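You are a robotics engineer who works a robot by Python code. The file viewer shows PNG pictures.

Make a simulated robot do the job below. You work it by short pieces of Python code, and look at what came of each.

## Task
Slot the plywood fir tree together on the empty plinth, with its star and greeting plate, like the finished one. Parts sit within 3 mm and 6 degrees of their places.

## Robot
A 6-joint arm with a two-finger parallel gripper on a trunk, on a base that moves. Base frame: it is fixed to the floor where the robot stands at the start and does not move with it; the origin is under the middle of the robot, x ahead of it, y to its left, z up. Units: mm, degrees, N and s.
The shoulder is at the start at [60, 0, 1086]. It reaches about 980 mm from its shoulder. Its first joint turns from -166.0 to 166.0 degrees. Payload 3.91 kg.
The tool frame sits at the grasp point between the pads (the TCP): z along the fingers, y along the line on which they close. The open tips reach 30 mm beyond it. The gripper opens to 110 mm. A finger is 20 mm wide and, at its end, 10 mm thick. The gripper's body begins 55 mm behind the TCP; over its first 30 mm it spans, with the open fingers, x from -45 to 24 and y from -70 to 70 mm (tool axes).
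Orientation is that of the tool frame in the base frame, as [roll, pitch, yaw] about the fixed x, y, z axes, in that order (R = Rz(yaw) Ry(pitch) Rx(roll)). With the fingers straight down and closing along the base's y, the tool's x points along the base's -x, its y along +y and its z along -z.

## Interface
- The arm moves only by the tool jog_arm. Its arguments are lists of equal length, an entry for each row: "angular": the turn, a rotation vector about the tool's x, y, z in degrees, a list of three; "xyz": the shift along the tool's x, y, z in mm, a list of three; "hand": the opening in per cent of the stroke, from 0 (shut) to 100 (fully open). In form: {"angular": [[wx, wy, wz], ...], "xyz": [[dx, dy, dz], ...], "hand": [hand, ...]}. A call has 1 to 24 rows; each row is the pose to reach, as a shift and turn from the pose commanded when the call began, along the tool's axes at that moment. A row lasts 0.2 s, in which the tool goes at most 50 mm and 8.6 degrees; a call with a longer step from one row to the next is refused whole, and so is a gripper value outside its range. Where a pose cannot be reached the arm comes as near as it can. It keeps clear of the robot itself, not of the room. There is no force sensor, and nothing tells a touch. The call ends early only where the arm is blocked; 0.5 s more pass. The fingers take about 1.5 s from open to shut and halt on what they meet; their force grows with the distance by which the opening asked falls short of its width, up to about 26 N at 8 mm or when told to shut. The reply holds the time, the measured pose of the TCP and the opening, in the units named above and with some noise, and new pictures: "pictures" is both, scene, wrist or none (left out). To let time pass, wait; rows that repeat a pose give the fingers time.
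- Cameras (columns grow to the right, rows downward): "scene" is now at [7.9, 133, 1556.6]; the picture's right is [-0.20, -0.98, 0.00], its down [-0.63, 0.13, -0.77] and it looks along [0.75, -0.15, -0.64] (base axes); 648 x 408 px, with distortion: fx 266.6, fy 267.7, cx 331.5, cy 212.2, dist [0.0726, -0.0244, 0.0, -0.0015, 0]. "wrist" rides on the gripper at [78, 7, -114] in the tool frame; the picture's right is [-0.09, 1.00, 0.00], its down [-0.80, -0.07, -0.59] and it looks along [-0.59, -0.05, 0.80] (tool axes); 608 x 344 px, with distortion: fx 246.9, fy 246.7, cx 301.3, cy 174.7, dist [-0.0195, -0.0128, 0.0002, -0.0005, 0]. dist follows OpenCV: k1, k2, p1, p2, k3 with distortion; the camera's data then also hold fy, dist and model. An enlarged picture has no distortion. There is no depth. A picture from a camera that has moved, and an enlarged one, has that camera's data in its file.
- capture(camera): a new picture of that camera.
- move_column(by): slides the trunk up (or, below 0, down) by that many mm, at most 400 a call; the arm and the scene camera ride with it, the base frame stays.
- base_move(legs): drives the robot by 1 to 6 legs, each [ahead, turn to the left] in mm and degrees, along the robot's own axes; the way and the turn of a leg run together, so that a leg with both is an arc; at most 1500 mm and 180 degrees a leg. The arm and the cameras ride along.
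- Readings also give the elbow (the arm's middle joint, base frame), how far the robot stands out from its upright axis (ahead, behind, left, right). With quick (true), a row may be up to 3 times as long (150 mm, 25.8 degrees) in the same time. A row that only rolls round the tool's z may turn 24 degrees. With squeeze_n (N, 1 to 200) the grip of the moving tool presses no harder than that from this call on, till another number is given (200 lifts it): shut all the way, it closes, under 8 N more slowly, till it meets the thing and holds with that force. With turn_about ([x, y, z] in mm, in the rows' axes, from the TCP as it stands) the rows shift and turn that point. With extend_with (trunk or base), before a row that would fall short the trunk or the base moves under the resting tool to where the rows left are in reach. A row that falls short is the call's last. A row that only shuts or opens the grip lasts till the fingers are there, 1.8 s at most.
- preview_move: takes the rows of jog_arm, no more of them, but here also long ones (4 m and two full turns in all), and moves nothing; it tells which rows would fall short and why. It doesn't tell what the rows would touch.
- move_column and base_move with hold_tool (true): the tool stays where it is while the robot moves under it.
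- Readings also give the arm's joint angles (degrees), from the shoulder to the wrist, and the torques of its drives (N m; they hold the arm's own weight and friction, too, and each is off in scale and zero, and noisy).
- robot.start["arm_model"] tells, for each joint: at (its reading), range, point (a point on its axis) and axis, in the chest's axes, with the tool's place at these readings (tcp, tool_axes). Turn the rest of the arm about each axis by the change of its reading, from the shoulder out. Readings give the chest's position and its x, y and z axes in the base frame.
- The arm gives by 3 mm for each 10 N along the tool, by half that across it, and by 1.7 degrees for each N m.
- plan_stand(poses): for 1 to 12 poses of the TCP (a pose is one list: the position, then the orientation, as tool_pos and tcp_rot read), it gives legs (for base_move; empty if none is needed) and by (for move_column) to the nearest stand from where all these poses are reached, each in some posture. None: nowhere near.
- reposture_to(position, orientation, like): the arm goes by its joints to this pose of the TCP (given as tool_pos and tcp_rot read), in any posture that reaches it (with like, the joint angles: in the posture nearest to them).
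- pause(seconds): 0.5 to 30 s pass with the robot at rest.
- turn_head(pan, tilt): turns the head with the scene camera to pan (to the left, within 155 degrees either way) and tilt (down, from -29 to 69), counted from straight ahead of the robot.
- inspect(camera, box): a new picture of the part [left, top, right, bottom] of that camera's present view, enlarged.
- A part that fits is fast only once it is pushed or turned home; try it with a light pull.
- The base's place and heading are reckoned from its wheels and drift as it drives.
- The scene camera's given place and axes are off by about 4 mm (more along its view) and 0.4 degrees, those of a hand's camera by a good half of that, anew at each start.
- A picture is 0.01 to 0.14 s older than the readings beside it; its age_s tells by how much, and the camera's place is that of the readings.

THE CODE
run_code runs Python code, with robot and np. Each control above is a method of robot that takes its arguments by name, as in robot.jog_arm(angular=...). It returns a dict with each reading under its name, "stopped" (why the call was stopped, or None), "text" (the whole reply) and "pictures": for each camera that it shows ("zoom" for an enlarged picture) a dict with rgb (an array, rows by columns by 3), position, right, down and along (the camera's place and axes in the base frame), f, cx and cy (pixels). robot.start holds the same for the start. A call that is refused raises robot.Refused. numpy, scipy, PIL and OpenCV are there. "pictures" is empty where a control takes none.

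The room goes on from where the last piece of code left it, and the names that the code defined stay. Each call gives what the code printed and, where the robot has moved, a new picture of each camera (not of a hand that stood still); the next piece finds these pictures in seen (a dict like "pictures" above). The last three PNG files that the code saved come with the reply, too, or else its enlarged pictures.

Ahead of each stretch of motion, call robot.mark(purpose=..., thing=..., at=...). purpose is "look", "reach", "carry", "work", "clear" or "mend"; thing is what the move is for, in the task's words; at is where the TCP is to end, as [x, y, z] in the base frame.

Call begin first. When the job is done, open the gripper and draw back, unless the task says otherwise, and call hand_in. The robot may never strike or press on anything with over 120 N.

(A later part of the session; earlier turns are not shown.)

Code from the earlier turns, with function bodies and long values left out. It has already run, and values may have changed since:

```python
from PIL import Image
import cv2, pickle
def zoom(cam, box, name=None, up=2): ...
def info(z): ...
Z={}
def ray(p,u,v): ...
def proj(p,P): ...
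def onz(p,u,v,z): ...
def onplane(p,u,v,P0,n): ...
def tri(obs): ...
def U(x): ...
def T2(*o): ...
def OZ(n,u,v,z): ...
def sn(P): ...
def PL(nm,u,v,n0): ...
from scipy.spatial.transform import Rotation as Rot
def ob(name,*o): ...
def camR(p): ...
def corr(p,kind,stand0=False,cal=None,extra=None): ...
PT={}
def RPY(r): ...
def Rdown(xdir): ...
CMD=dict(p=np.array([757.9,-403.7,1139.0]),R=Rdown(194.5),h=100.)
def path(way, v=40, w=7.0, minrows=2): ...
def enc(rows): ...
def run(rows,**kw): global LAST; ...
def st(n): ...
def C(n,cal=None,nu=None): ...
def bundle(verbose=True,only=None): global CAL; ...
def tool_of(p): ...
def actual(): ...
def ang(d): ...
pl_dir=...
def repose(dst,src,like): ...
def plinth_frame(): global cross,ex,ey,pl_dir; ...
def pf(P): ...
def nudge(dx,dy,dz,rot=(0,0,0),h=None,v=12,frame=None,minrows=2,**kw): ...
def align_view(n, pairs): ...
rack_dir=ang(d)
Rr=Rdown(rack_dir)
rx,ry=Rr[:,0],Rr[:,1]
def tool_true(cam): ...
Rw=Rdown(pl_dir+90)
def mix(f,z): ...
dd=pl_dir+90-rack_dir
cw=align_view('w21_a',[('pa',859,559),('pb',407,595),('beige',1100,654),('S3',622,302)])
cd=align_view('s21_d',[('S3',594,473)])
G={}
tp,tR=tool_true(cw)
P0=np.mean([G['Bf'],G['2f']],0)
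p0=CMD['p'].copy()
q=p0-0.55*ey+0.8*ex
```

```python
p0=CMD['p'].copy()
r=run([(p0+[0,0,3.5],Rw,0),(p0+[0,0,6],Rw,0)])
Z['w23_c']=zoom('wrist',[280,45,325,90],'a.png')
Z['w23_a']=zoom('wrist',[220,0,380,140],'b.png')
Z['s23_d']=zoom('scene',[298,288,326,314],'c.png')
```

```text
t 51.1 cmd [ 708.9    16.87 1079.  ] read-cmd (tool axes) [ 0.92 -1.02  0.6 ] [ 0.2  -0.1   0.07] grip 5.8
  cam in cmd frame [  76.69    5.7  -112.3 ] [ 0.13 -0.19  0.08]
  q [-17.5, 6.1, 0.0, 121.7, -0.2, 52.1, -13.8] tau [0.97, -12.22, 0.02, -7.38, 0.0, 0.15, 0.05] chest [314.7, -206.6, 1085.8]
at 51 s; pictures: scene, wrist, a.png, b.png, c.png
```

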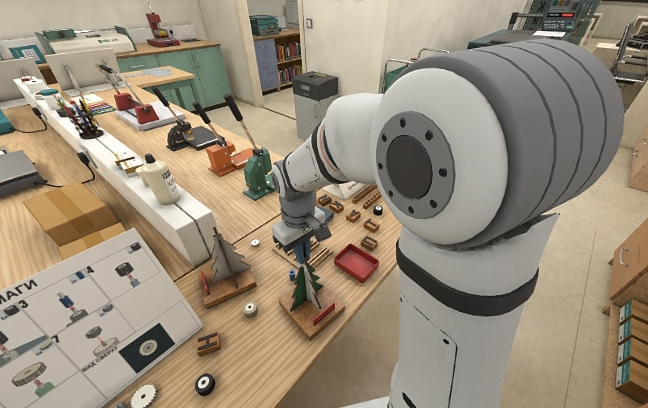

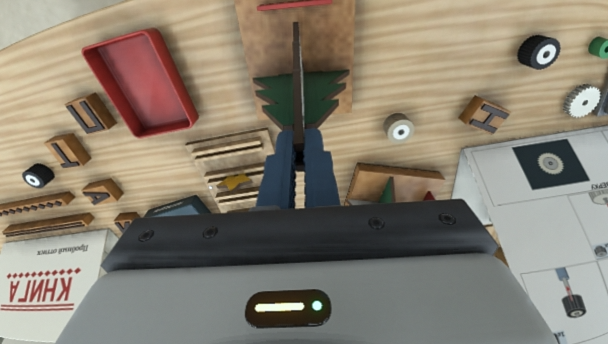

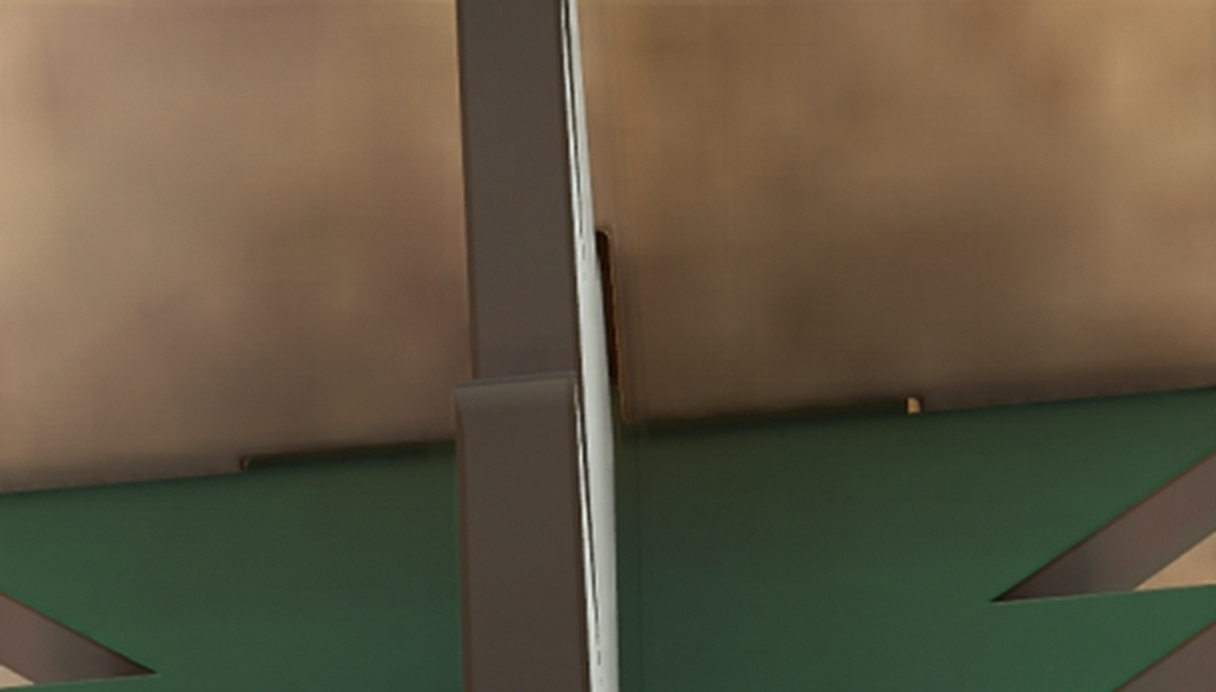

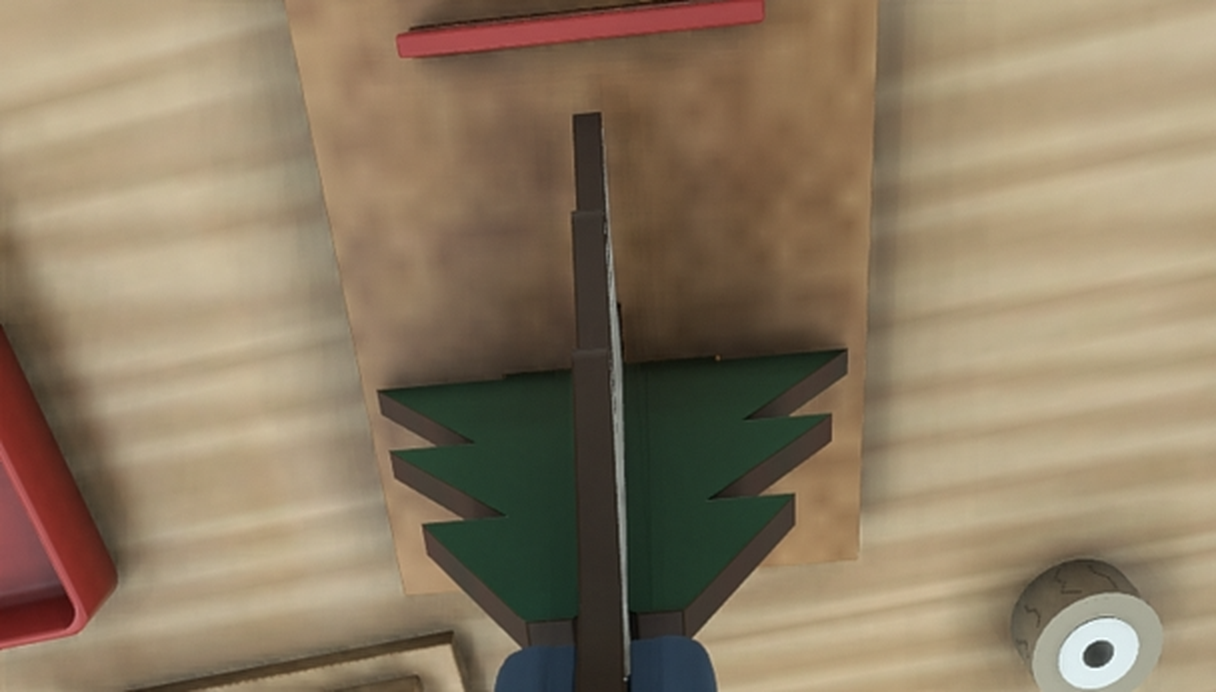

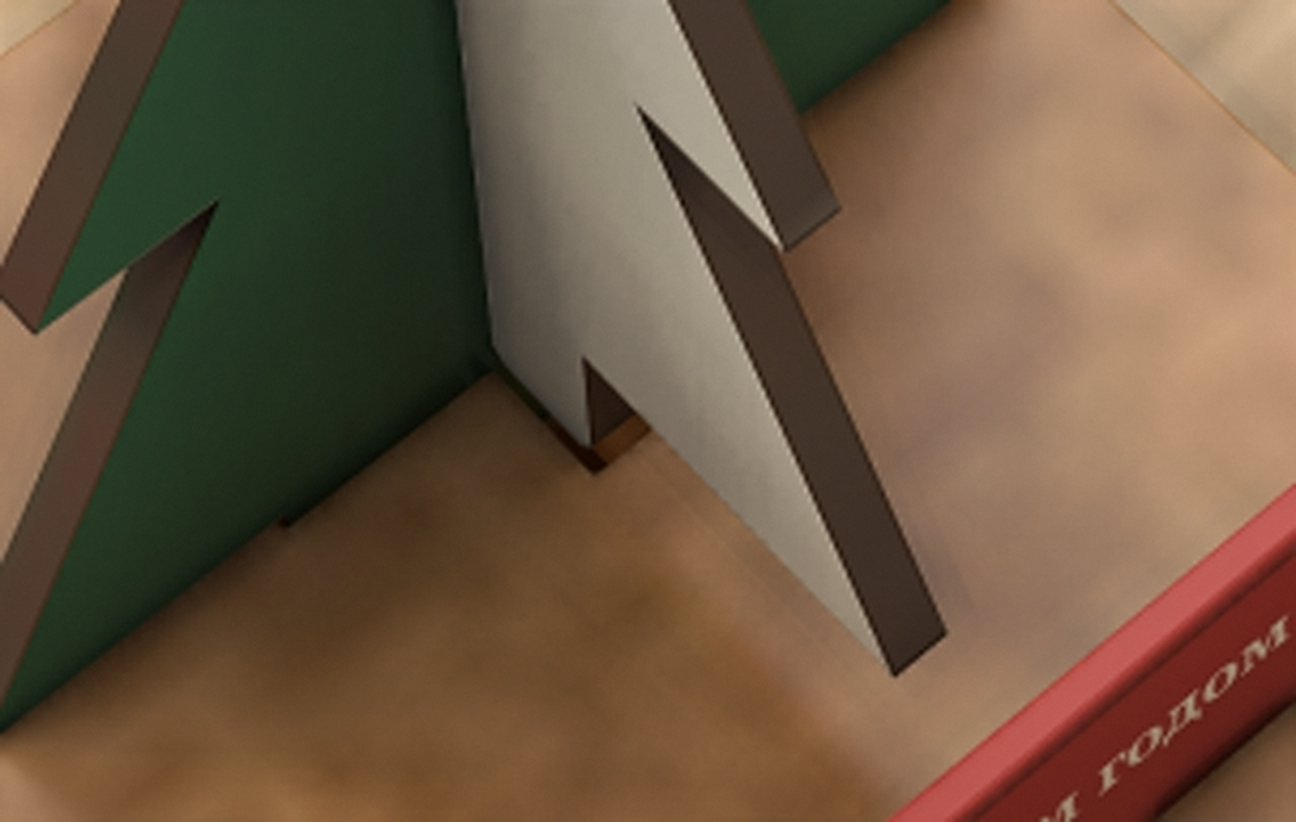

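```python
r=nudge(0,-0.3,1.3,rot=(-0.3,0,0),minrows=2)
Z['w24_c']=zoom('wrist',[280,45,325,90],'a.png')
Z['w24_a']=zoom('wrist',[220,0,380,140],'b.png')
Z['s24_d']=zoom('scene',[298,288,326,314],'c.png')
```

```text
t 51.8 cmd [ 708.7    16.65 1080.3 ] read-cmd (tool axes) [0.1  0.17 0.6 ] [ 0.1   0.3  -0.03] grip 5.8
  cam in cmd frame [  77.08    7.44 -113.86] [0.22 0.25 0.1 ]
  q [-17.4, 6.0, 0.0, 121.4, 0.1, 52.9, -14.0] tau [0.83, -11.49, -0.26, -6.84, -0.01, 0.17, -0.03] chest [314.6, -206.6, 1086.0]
at 52 s; pictures: scene, wrist, a.png, b.png, c.png
```

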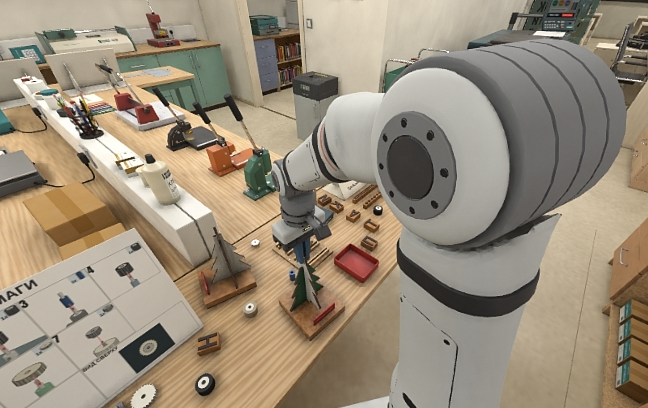

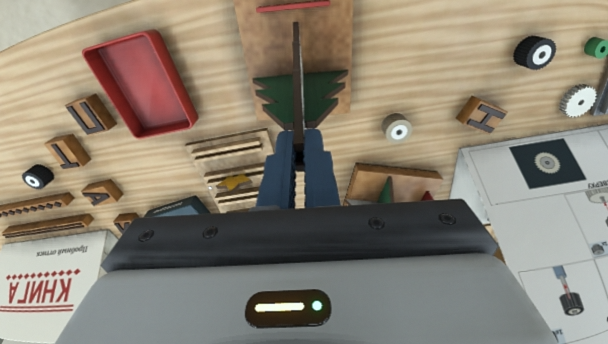

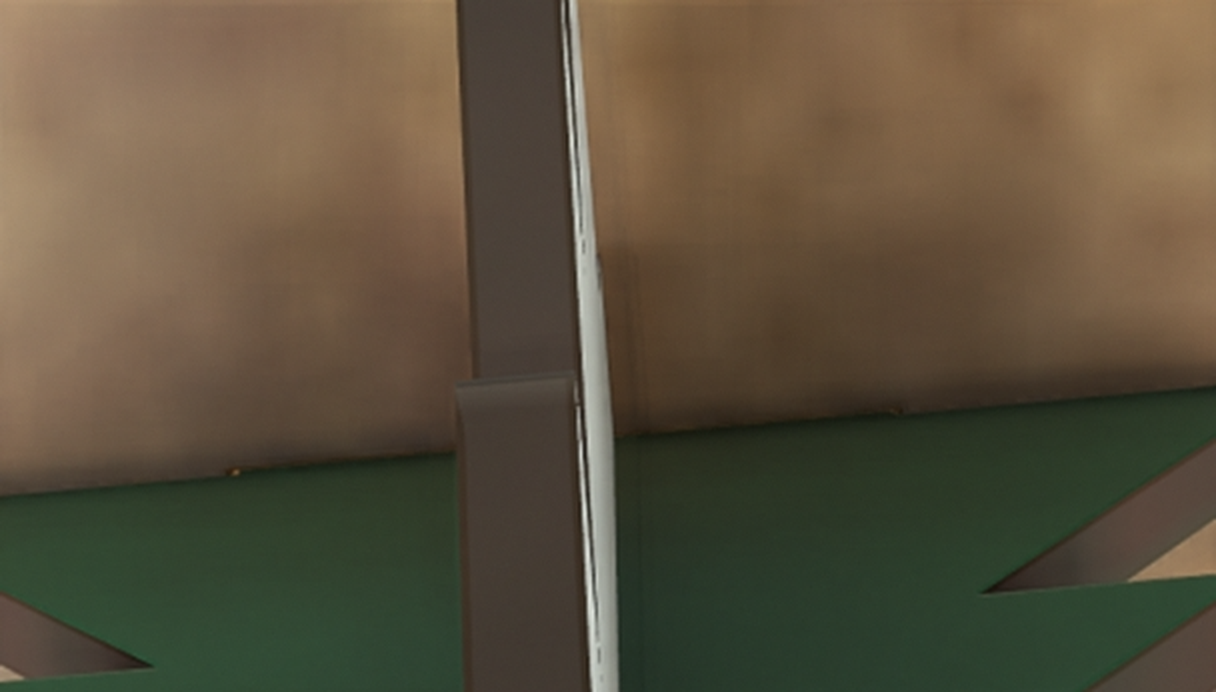

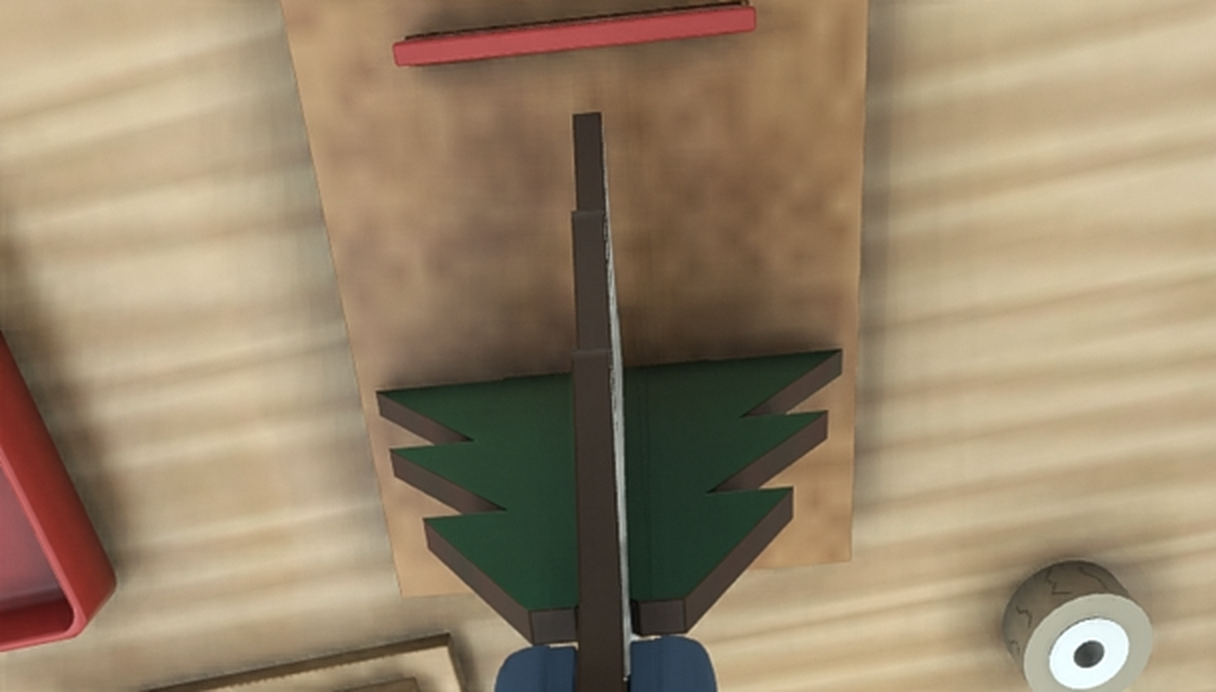

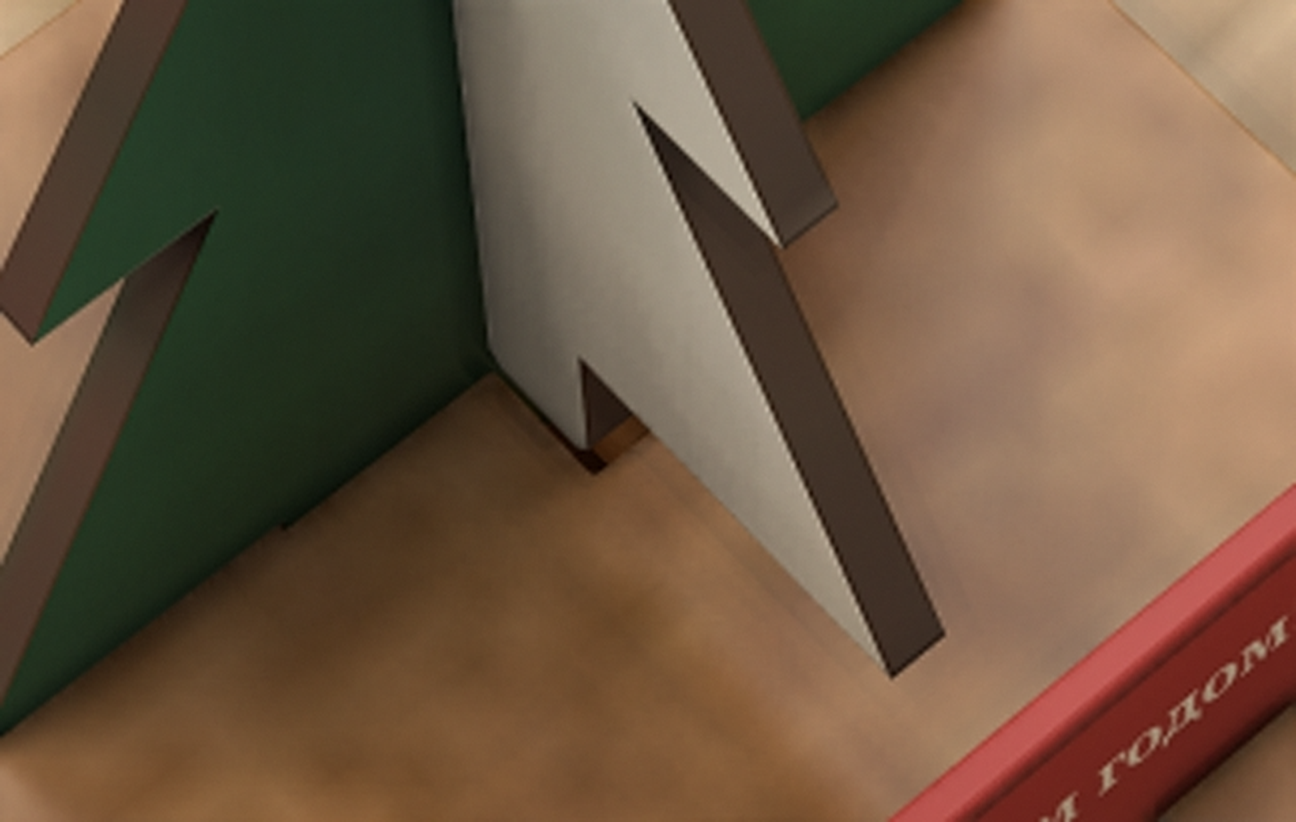

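```python
cw=align_view('w24_a',[('pa',850,560),('pb',401,596),('beige',1088,654)])
cd=align_view('s24_d',[('S3',595,475)])
G={}
for nm,a,b in [('Bf',(601,111),(892,679)),('Bb',(573,114),(946,635)),('2f',(603,209),(782,248)),('2b',(571,211),(838,205)),('g2Lf',(828,409),(33,345))]:
    X,e=tri([(cw,U(a[0]),U(a[1])),(cd,U(b[0]),U(b[1]))]); G[nm]=X; print(nm,pf(X),e)
tp,tR=tool_true(cw); print('tool',pf(tp),np.degrees(Rot.from_matrix(Rw.T@tR).as_rotvec()))
P0=np.mean([G['Bf'],G['2f']],0)
for nm,q in dict(Bn=(892,679),tabN=(579,356),tabNb=(586,447)).items():
    X=onplane(cd,U(q[0]),U(q[1]),P0,tR[:,1]); print(nm,pf(X))
ims=[]
for n in ('w21_c','w23_c','w24_c'):
    a=Z[n]['rgb'][100:230,270:340].astype(float); a=(255*(a/255)**0.7).astype(np.uint8)
    ims.append(cv2.resize(a,None,fx=6,fy=6,interpolation=cv2.INTER_CUBIC))
Image.fromarray(np.hstack(ims)).save('a.png')
```

```text
w24_a shift [-0.04  0.04 -0.01  0.07  0.51  0.14] res 0.789148260402726
s24_d shift [-0.01 -0.   -0.   -0.04  0.   -0.02] res 0.010547329335395261
Bf [  4.31 -58.88  19.43] [0.2, 0.2]
Bb [ -1.55 -58.89  19.44] [0.25, 0.25]
2f [  4.11 -47.45  69.01] [0.17, 0.17]
2b [ -1.61 -47.66  69.3 ] [0.16, 0.16]
g2Lf [47.58 -3.77 51.17] [0.02, 0.02]
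tool [  1.72   0.87 193.52] [-0.1   0.21  0.06]
Bn [  4.26 -59.15  19.72]
tabN [  4.21 -18.2   19.67]
tabNb [  4.24 -18.01   5.42]
at 52 s; pictures: a.png
```

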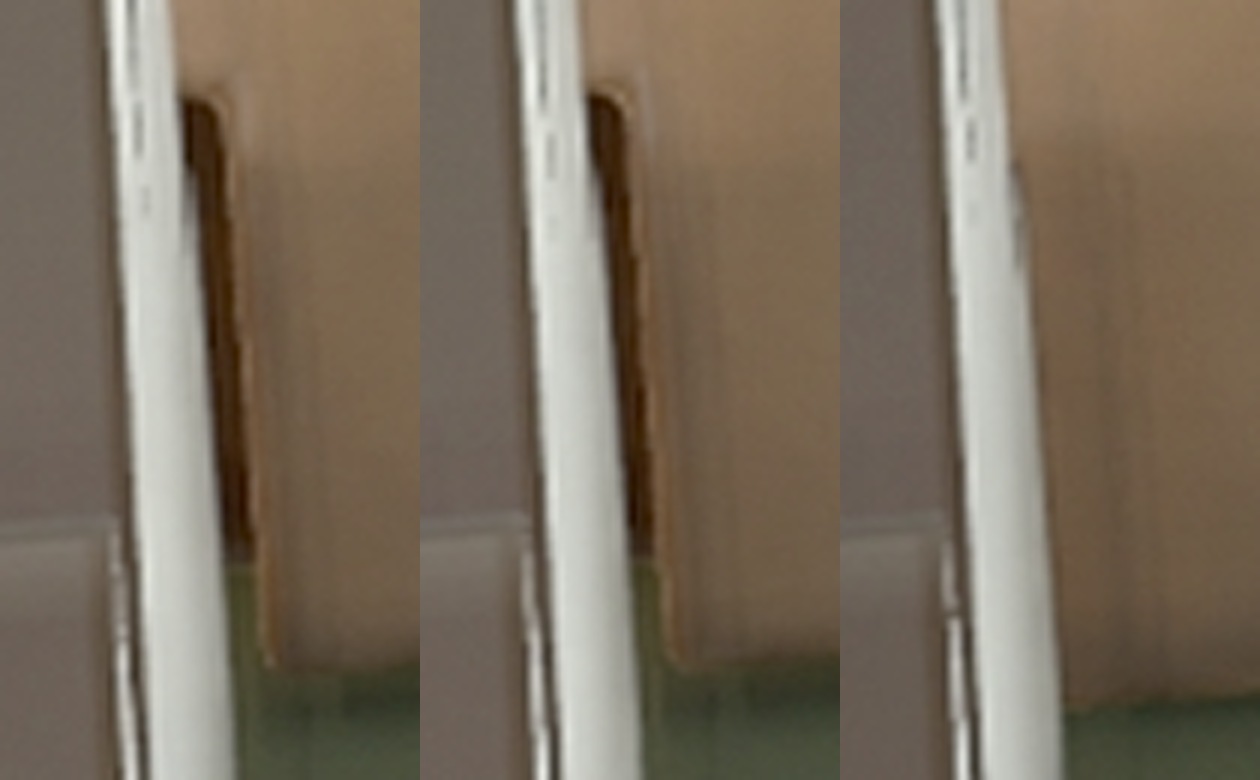

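```python
r=nudge(-1.0,0.3,-1.8,minrows=2)
def look_tab(i):
    Z[f'w{i}_c']=zoom('wrist',[280,45,325,90],'a.png')
    Z[f'w{i}_a']=zoom('wrist',[220,0,380,140],'b.png')
    Z[f's{i}_d']=zoom('scene',[298,288,326,314],'c.png')
look_tab(25)
```

```text
t 52.4 cmd [ 709.62   16.18 1078.5 ] read-cmd (tool axes) [-1.21  0.23  0.  ] [ 0.1   0.4  -0.03] grip 5.8
  cam in cmd frame [  76.07    6.37 -114.27] [0.16 0.3  0.01]
  q [-17.2, 6.3, 0.0, 121.4, 0.2, 52.7, -14.3] tau [0.3, -11.93, -0.21, -6.89, -0.14, -0.01, 0.04] chest [314.6, -206.6, 1086.0]
at 52 s; pictures: scene, wrist, a.png, b.png, c.png
```

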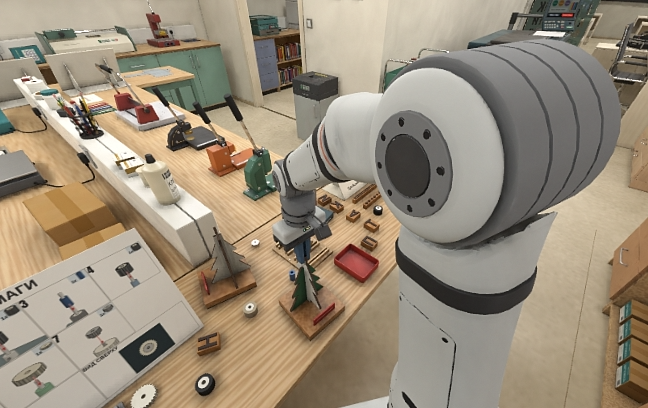

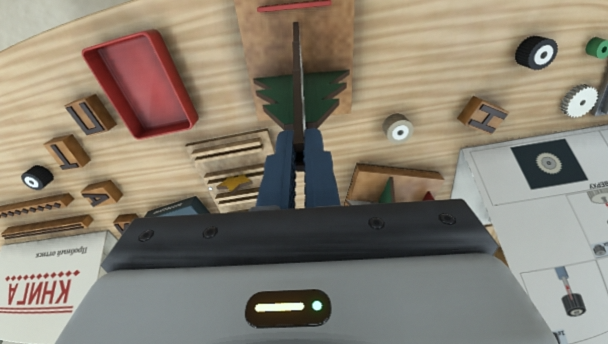

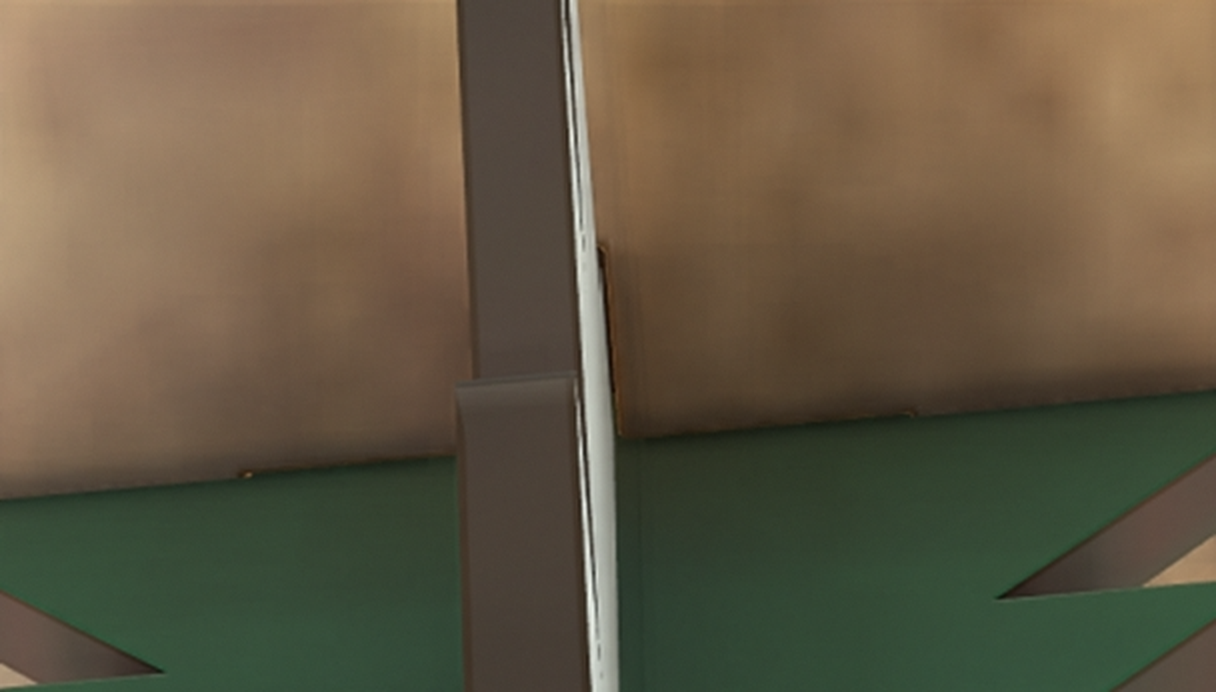

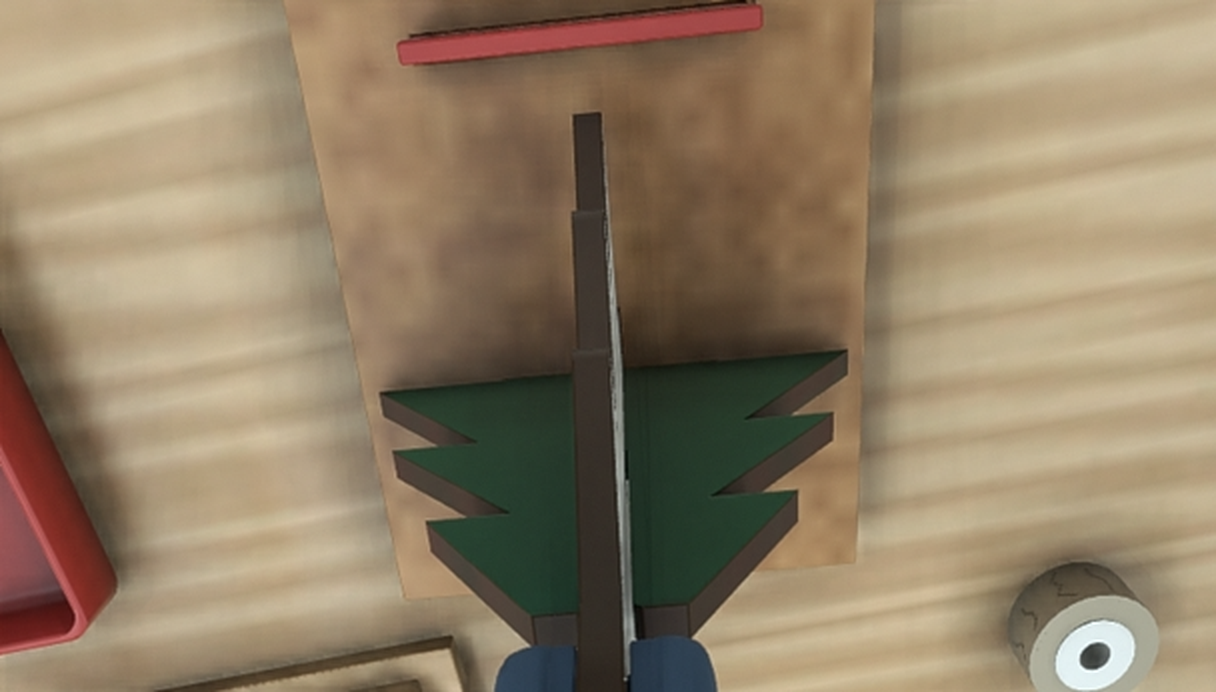

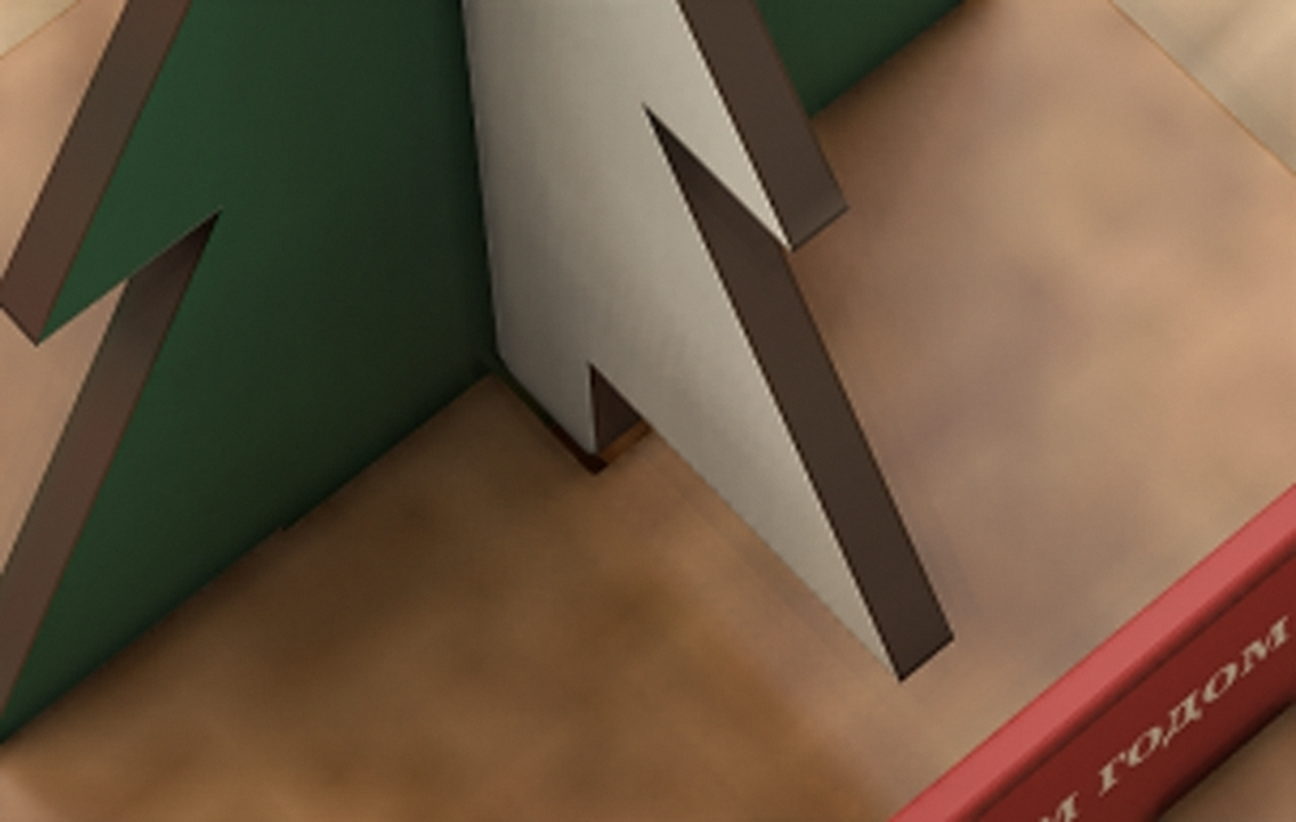

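```python
robot.mark(purpose='work',thing='white panel',at=[710,16,1061])
p0=CMD['p'].copy(); R=CMD['R']
r=run([(p0-[0,0,z],R,0) for z in (1.2,2.6,4.2)])
look_tab(26)
```

```text
t 53.5 cmd [ 709.62   16.18 1074.3 ] read-cmd (tool axes) [ 0.06  0.67 -0.4 ] [0.1  0.1  0.07] grip 5.8
  cam in cmd frame [  77.54    7.03 -113.56] [0.05 0.05 0.12]
  q [-17.1, 6.4, 0.0, 122.0, 0.3, 51.7, -14.4] tau [0.06, -11.29, -0.2, -7.1, -0.14, 0.02, 0.06] chest [314.6, -206.6, 1085.9]
at 53 s; pictures: scene, wrist, a.png, b.png, c.png
```

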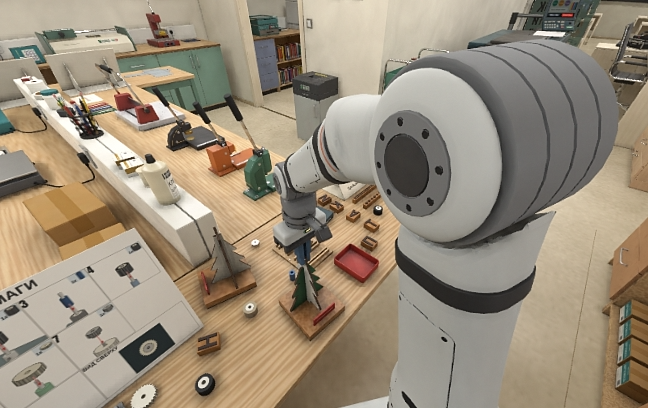

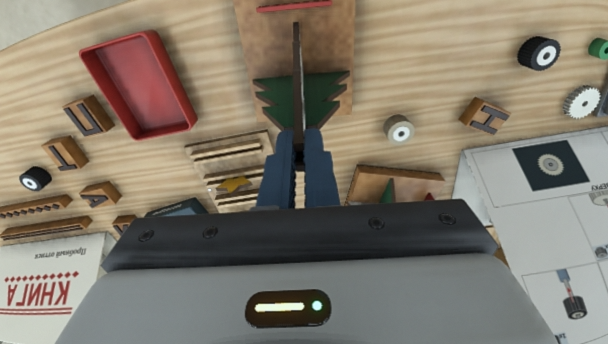

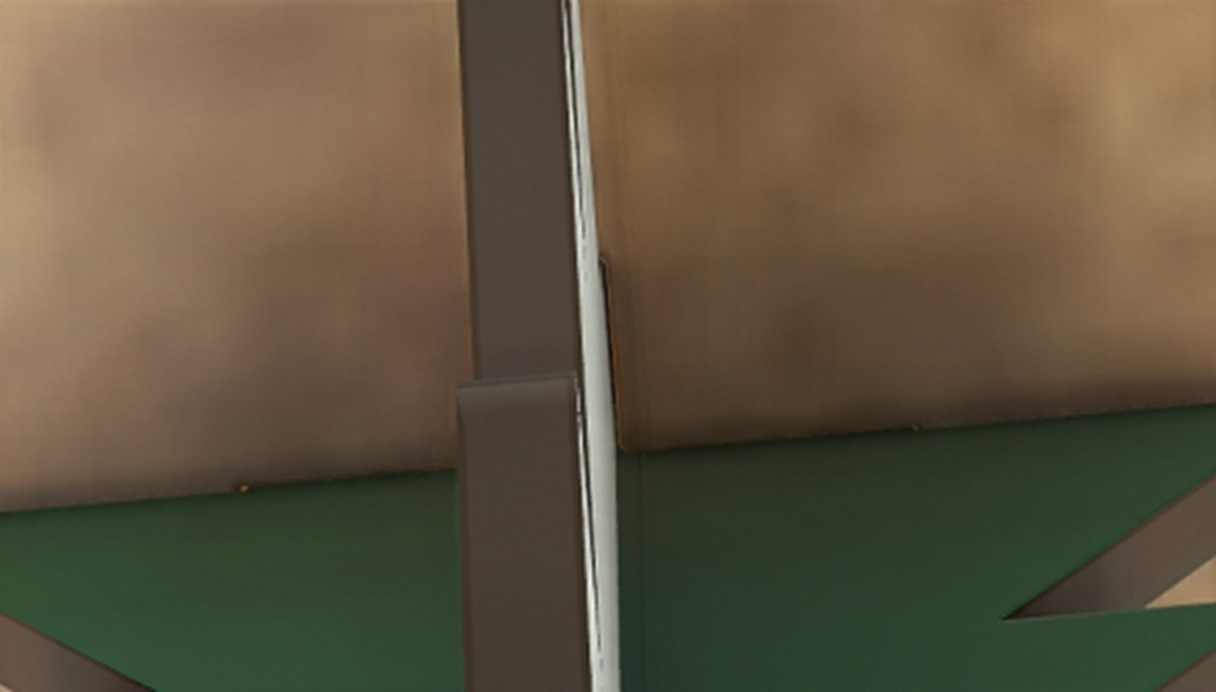

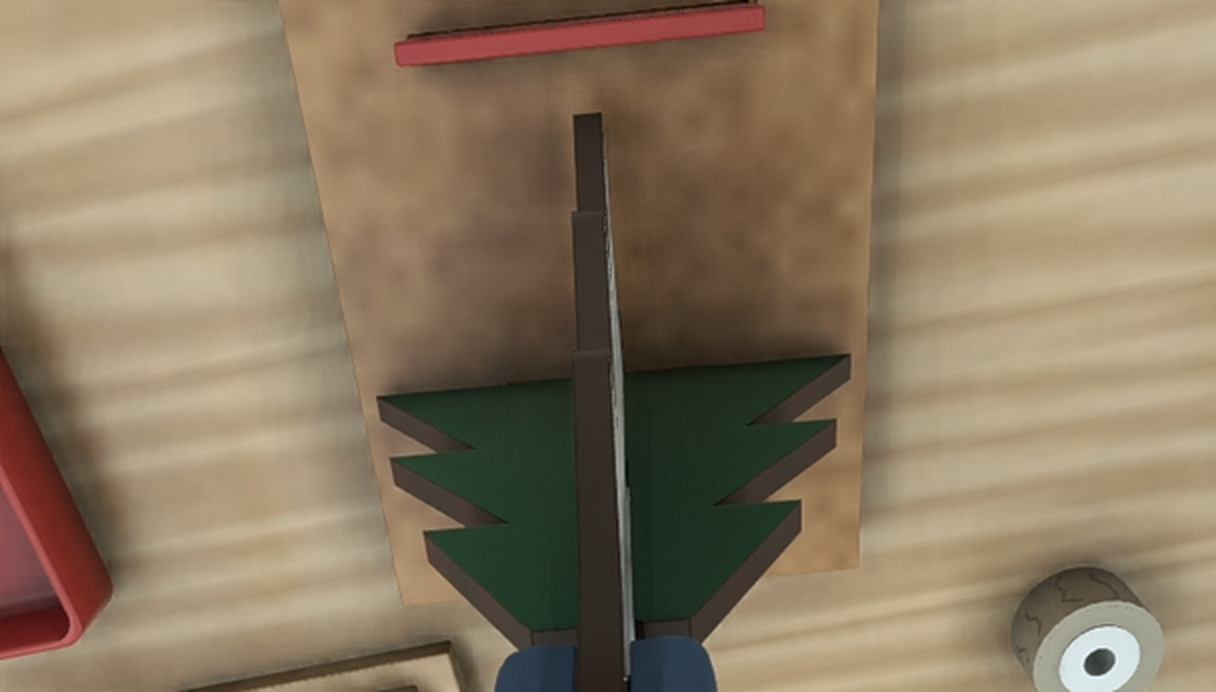

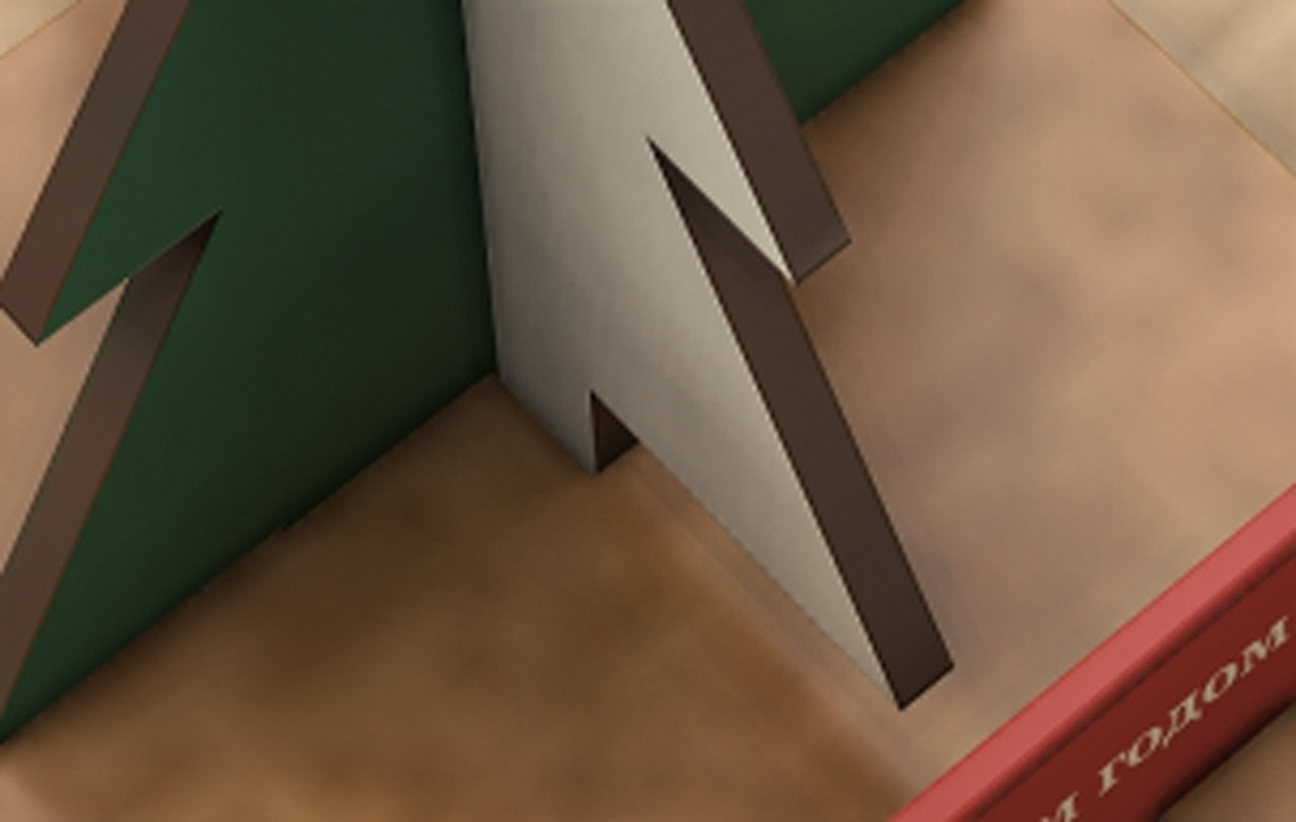

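```python
r=nudge(0,0.2,-15.8,v=5)
Z['w27_a']=zoom('wrist',[220,0,380,140],'a.png')
Z['s27_c']=zoom('scene',[283,255,333,321],'b.png')
Z['s27_d']=zoom('scene',[298,292,326,318],'c.png')
```

```text
t 55.0 cmd [ 709.76   16.32 1058.5 ] read-cmd (tool axes) [ 0.49 -0.37 -3.2 ] [0.1  0.2  0.07] grip 5.8
  cam in cmd frame [  77.38    7.26 -117.66] [ 0.14 -0.03 -0.07]
  q [-17.2, 7.6, 0.0, 122.8, 0.2, 49.7, -14.3] tau [0.93, -8.35, -0.31, -4.67, -0.12, 0.03, 0.04] chest [314.2, -206.7, 1086.1]
at 55 s; pictures: scene, wrist, a.png, b.png, c.png
```

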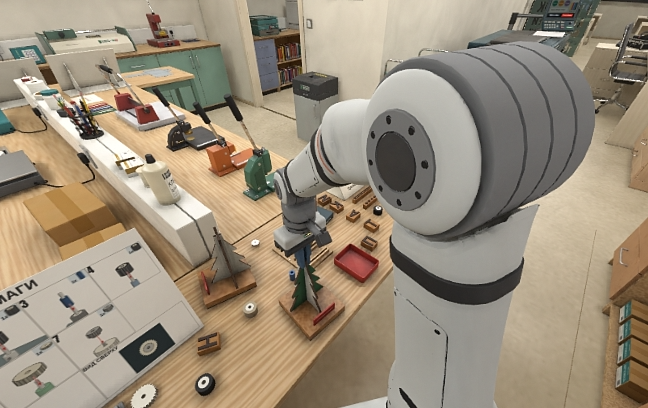

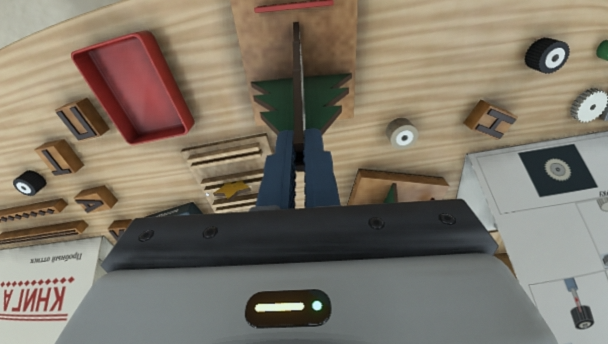

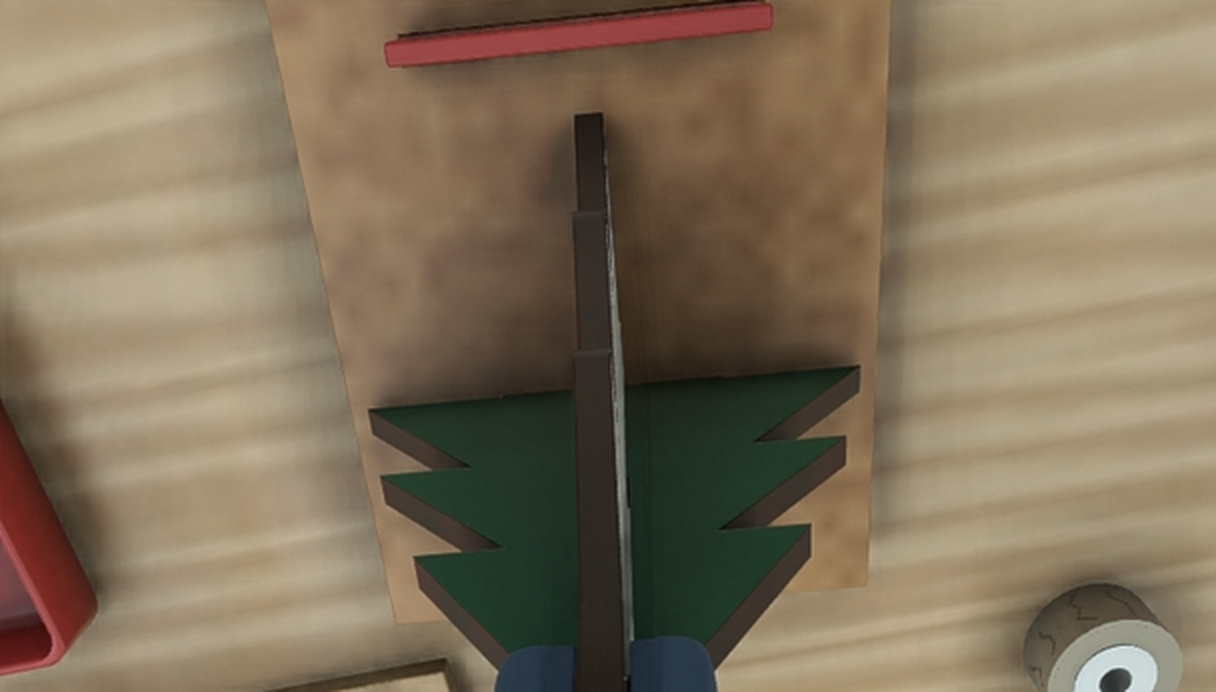

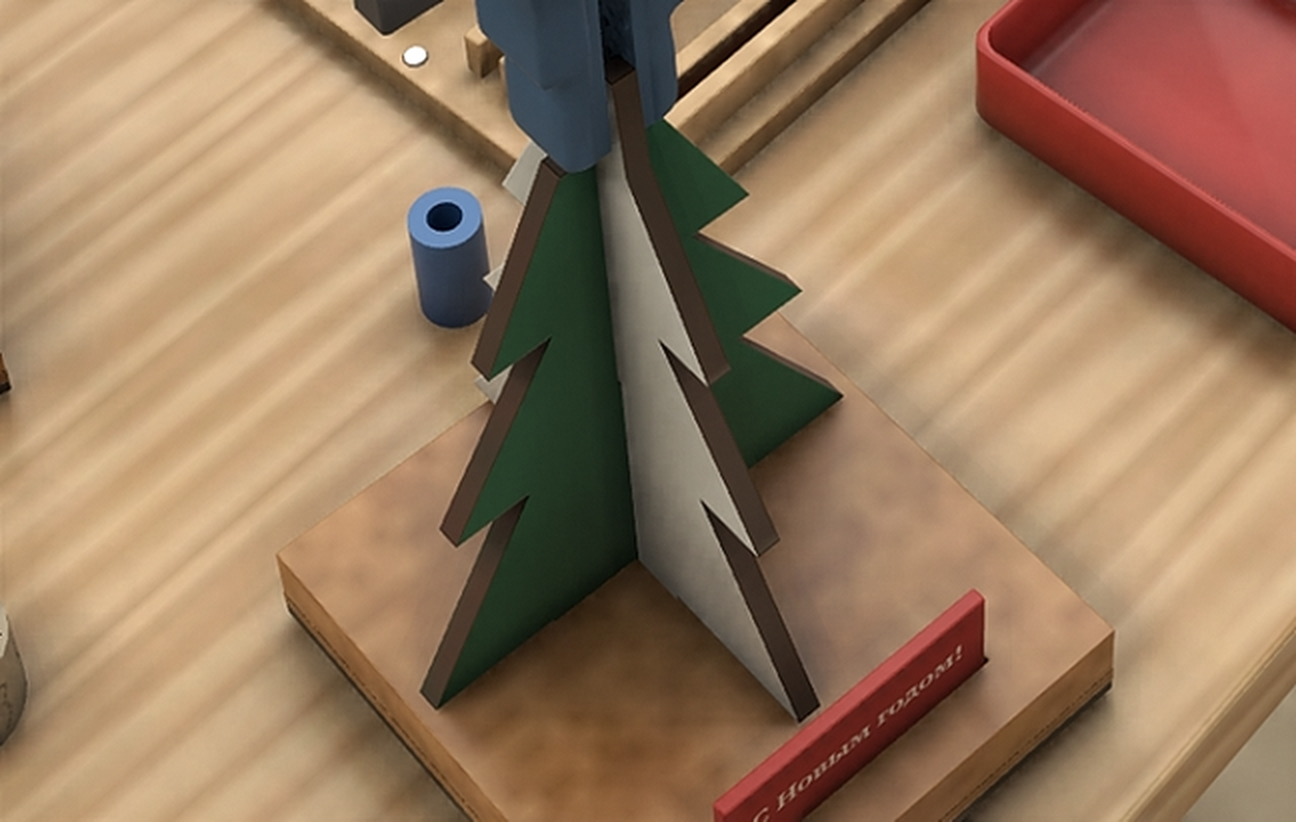

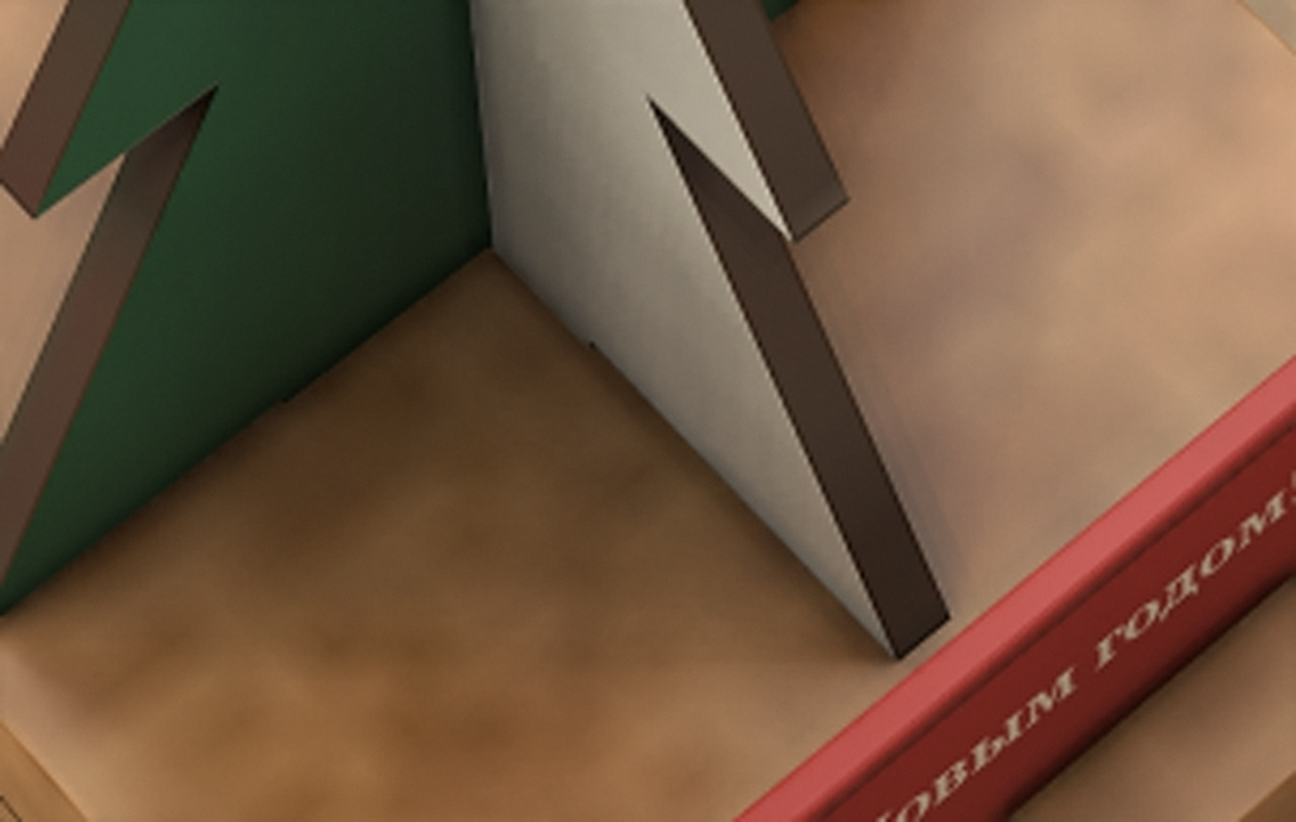

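```python
cw=align_view('w27_a',[('pa',867,586),('pb',395,624),('beige',1115,682)])
cs=align_view('s27_c',[('blue',444,216),('screw1',415,56),('pa',277,556),('pc',1115,632)])
for nm,a,b in [('Bf',(602,112),(799,724)),('Bb',(574,114),(821,706)),('gBLf',(859,365),(438,711)),('gBRf',(368,410),(844,397))]:
    X,e=tri([(cw,U(a[0]),U(a[1])),(cs,U(b[0]),U(b[1]))]); print(nm,pf(X),e)
sc=PT['stT']+3*ry
for k in ('stT','stL','stR'): print(k,Rr.T@(PT[k]-sc))
p0=CMD['p'].copy(); R=CMD['R']
robot.mark(purpose='clear',thing='white panel',at=[710,16,1100])
r=run([(p0+[0,0,3],R,0),(p0+[0,0,3],R,17),(p0+[0,0,16],R,18),(p0+[0,0,42],R,19)])
hov=np.array([sc[0],sc[1],975.])
robot.mark(purpose='reach',thing='star',at=[round(sc[0]),round(sc[1]),934])
p1=CMD['p'].copy()
def mix(f,z): q=p1*(1-f)+hov*f; q[2]=z; return q
way=[(mix(0.25,1108),Rdown(pl_dir+90-0.27*dd),19),(mix(0.65,1070),Rdown(pl_dir+90-0.65*dd),19),(mix(0.97,1000),Rdown(rack_dir+0.04*dd),19),(hov,Rr,19)]
r=run(path(way,v=32,w=7))
Z['w28_a']=zoom('wrist',[240,40,380,150],'a.png')
Z['s28_a']=zoom('scene',[283,225,333,275],'b.png')
Z['s28_c']=zoom('scene',[283,250,333,321],'c.png')
```

```text
w27_a shift [ 0.04 -0.03  0.   -0.04 -0.4  -0.55] res 0.8287820863621391
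s27_c shift [-0.   -0.01 -0.01  0.15  0.08 -0.06] res 0.461247496874023
Bf [  3.18 -58.     0.15] [0.11, 0.11]
Bb [ -2.69 -58.25   0.74] [0.01, 0.01]
gBLf [57.91 -3.4   0.29] [0.09, 0.09]
gBRf [-57.92  -2.88  -0.57] [0.08, 0.08]
stT [ 0. -3.  0.]
stL [28.22 -2.85 21.04]
stR [-28.58  -2.86  20.81]
t 56.7 cmd [ 709.76   16.32 1100.5 ] read-cmd (tool axes) [ 1.02  1.6  -0.19] [0.2  0.1  0.07] grip 20.6
  cam in cmd frame [  78.2     9.51 -113.05] [0.24 0.05 0.2 ]
  q [-17.4, 4.3, 0.0, 119.9, 0.2, 55.8, -14.1] tau [0.64, -11.6, -0.3, -6.96, -0.11, 0.04, 0.02] chest [314.6, -206.6, 1086.0]
t 60.1 cmd [889.64  40.16 975.  ] read-cmd (tool axes) [ 0.54 -1.    1.1 ] [0.2  0.   0.04] grip 20.6
  cam in cmd frame [  78.21    7.65 -112.5 ] [0.16 0.01 0.04]
  q [-9.8, 35.1, 0.0, 95.5, -0.1, 49.5, 62.0] tau [0.52, -22.32, 0.02, -6.56, -0.01, -0.01, 0.03] chest [314.8, -206.5, 1086.0]
at 60 s; pictures: scene, wrist, a.png, b.png, c.png
```

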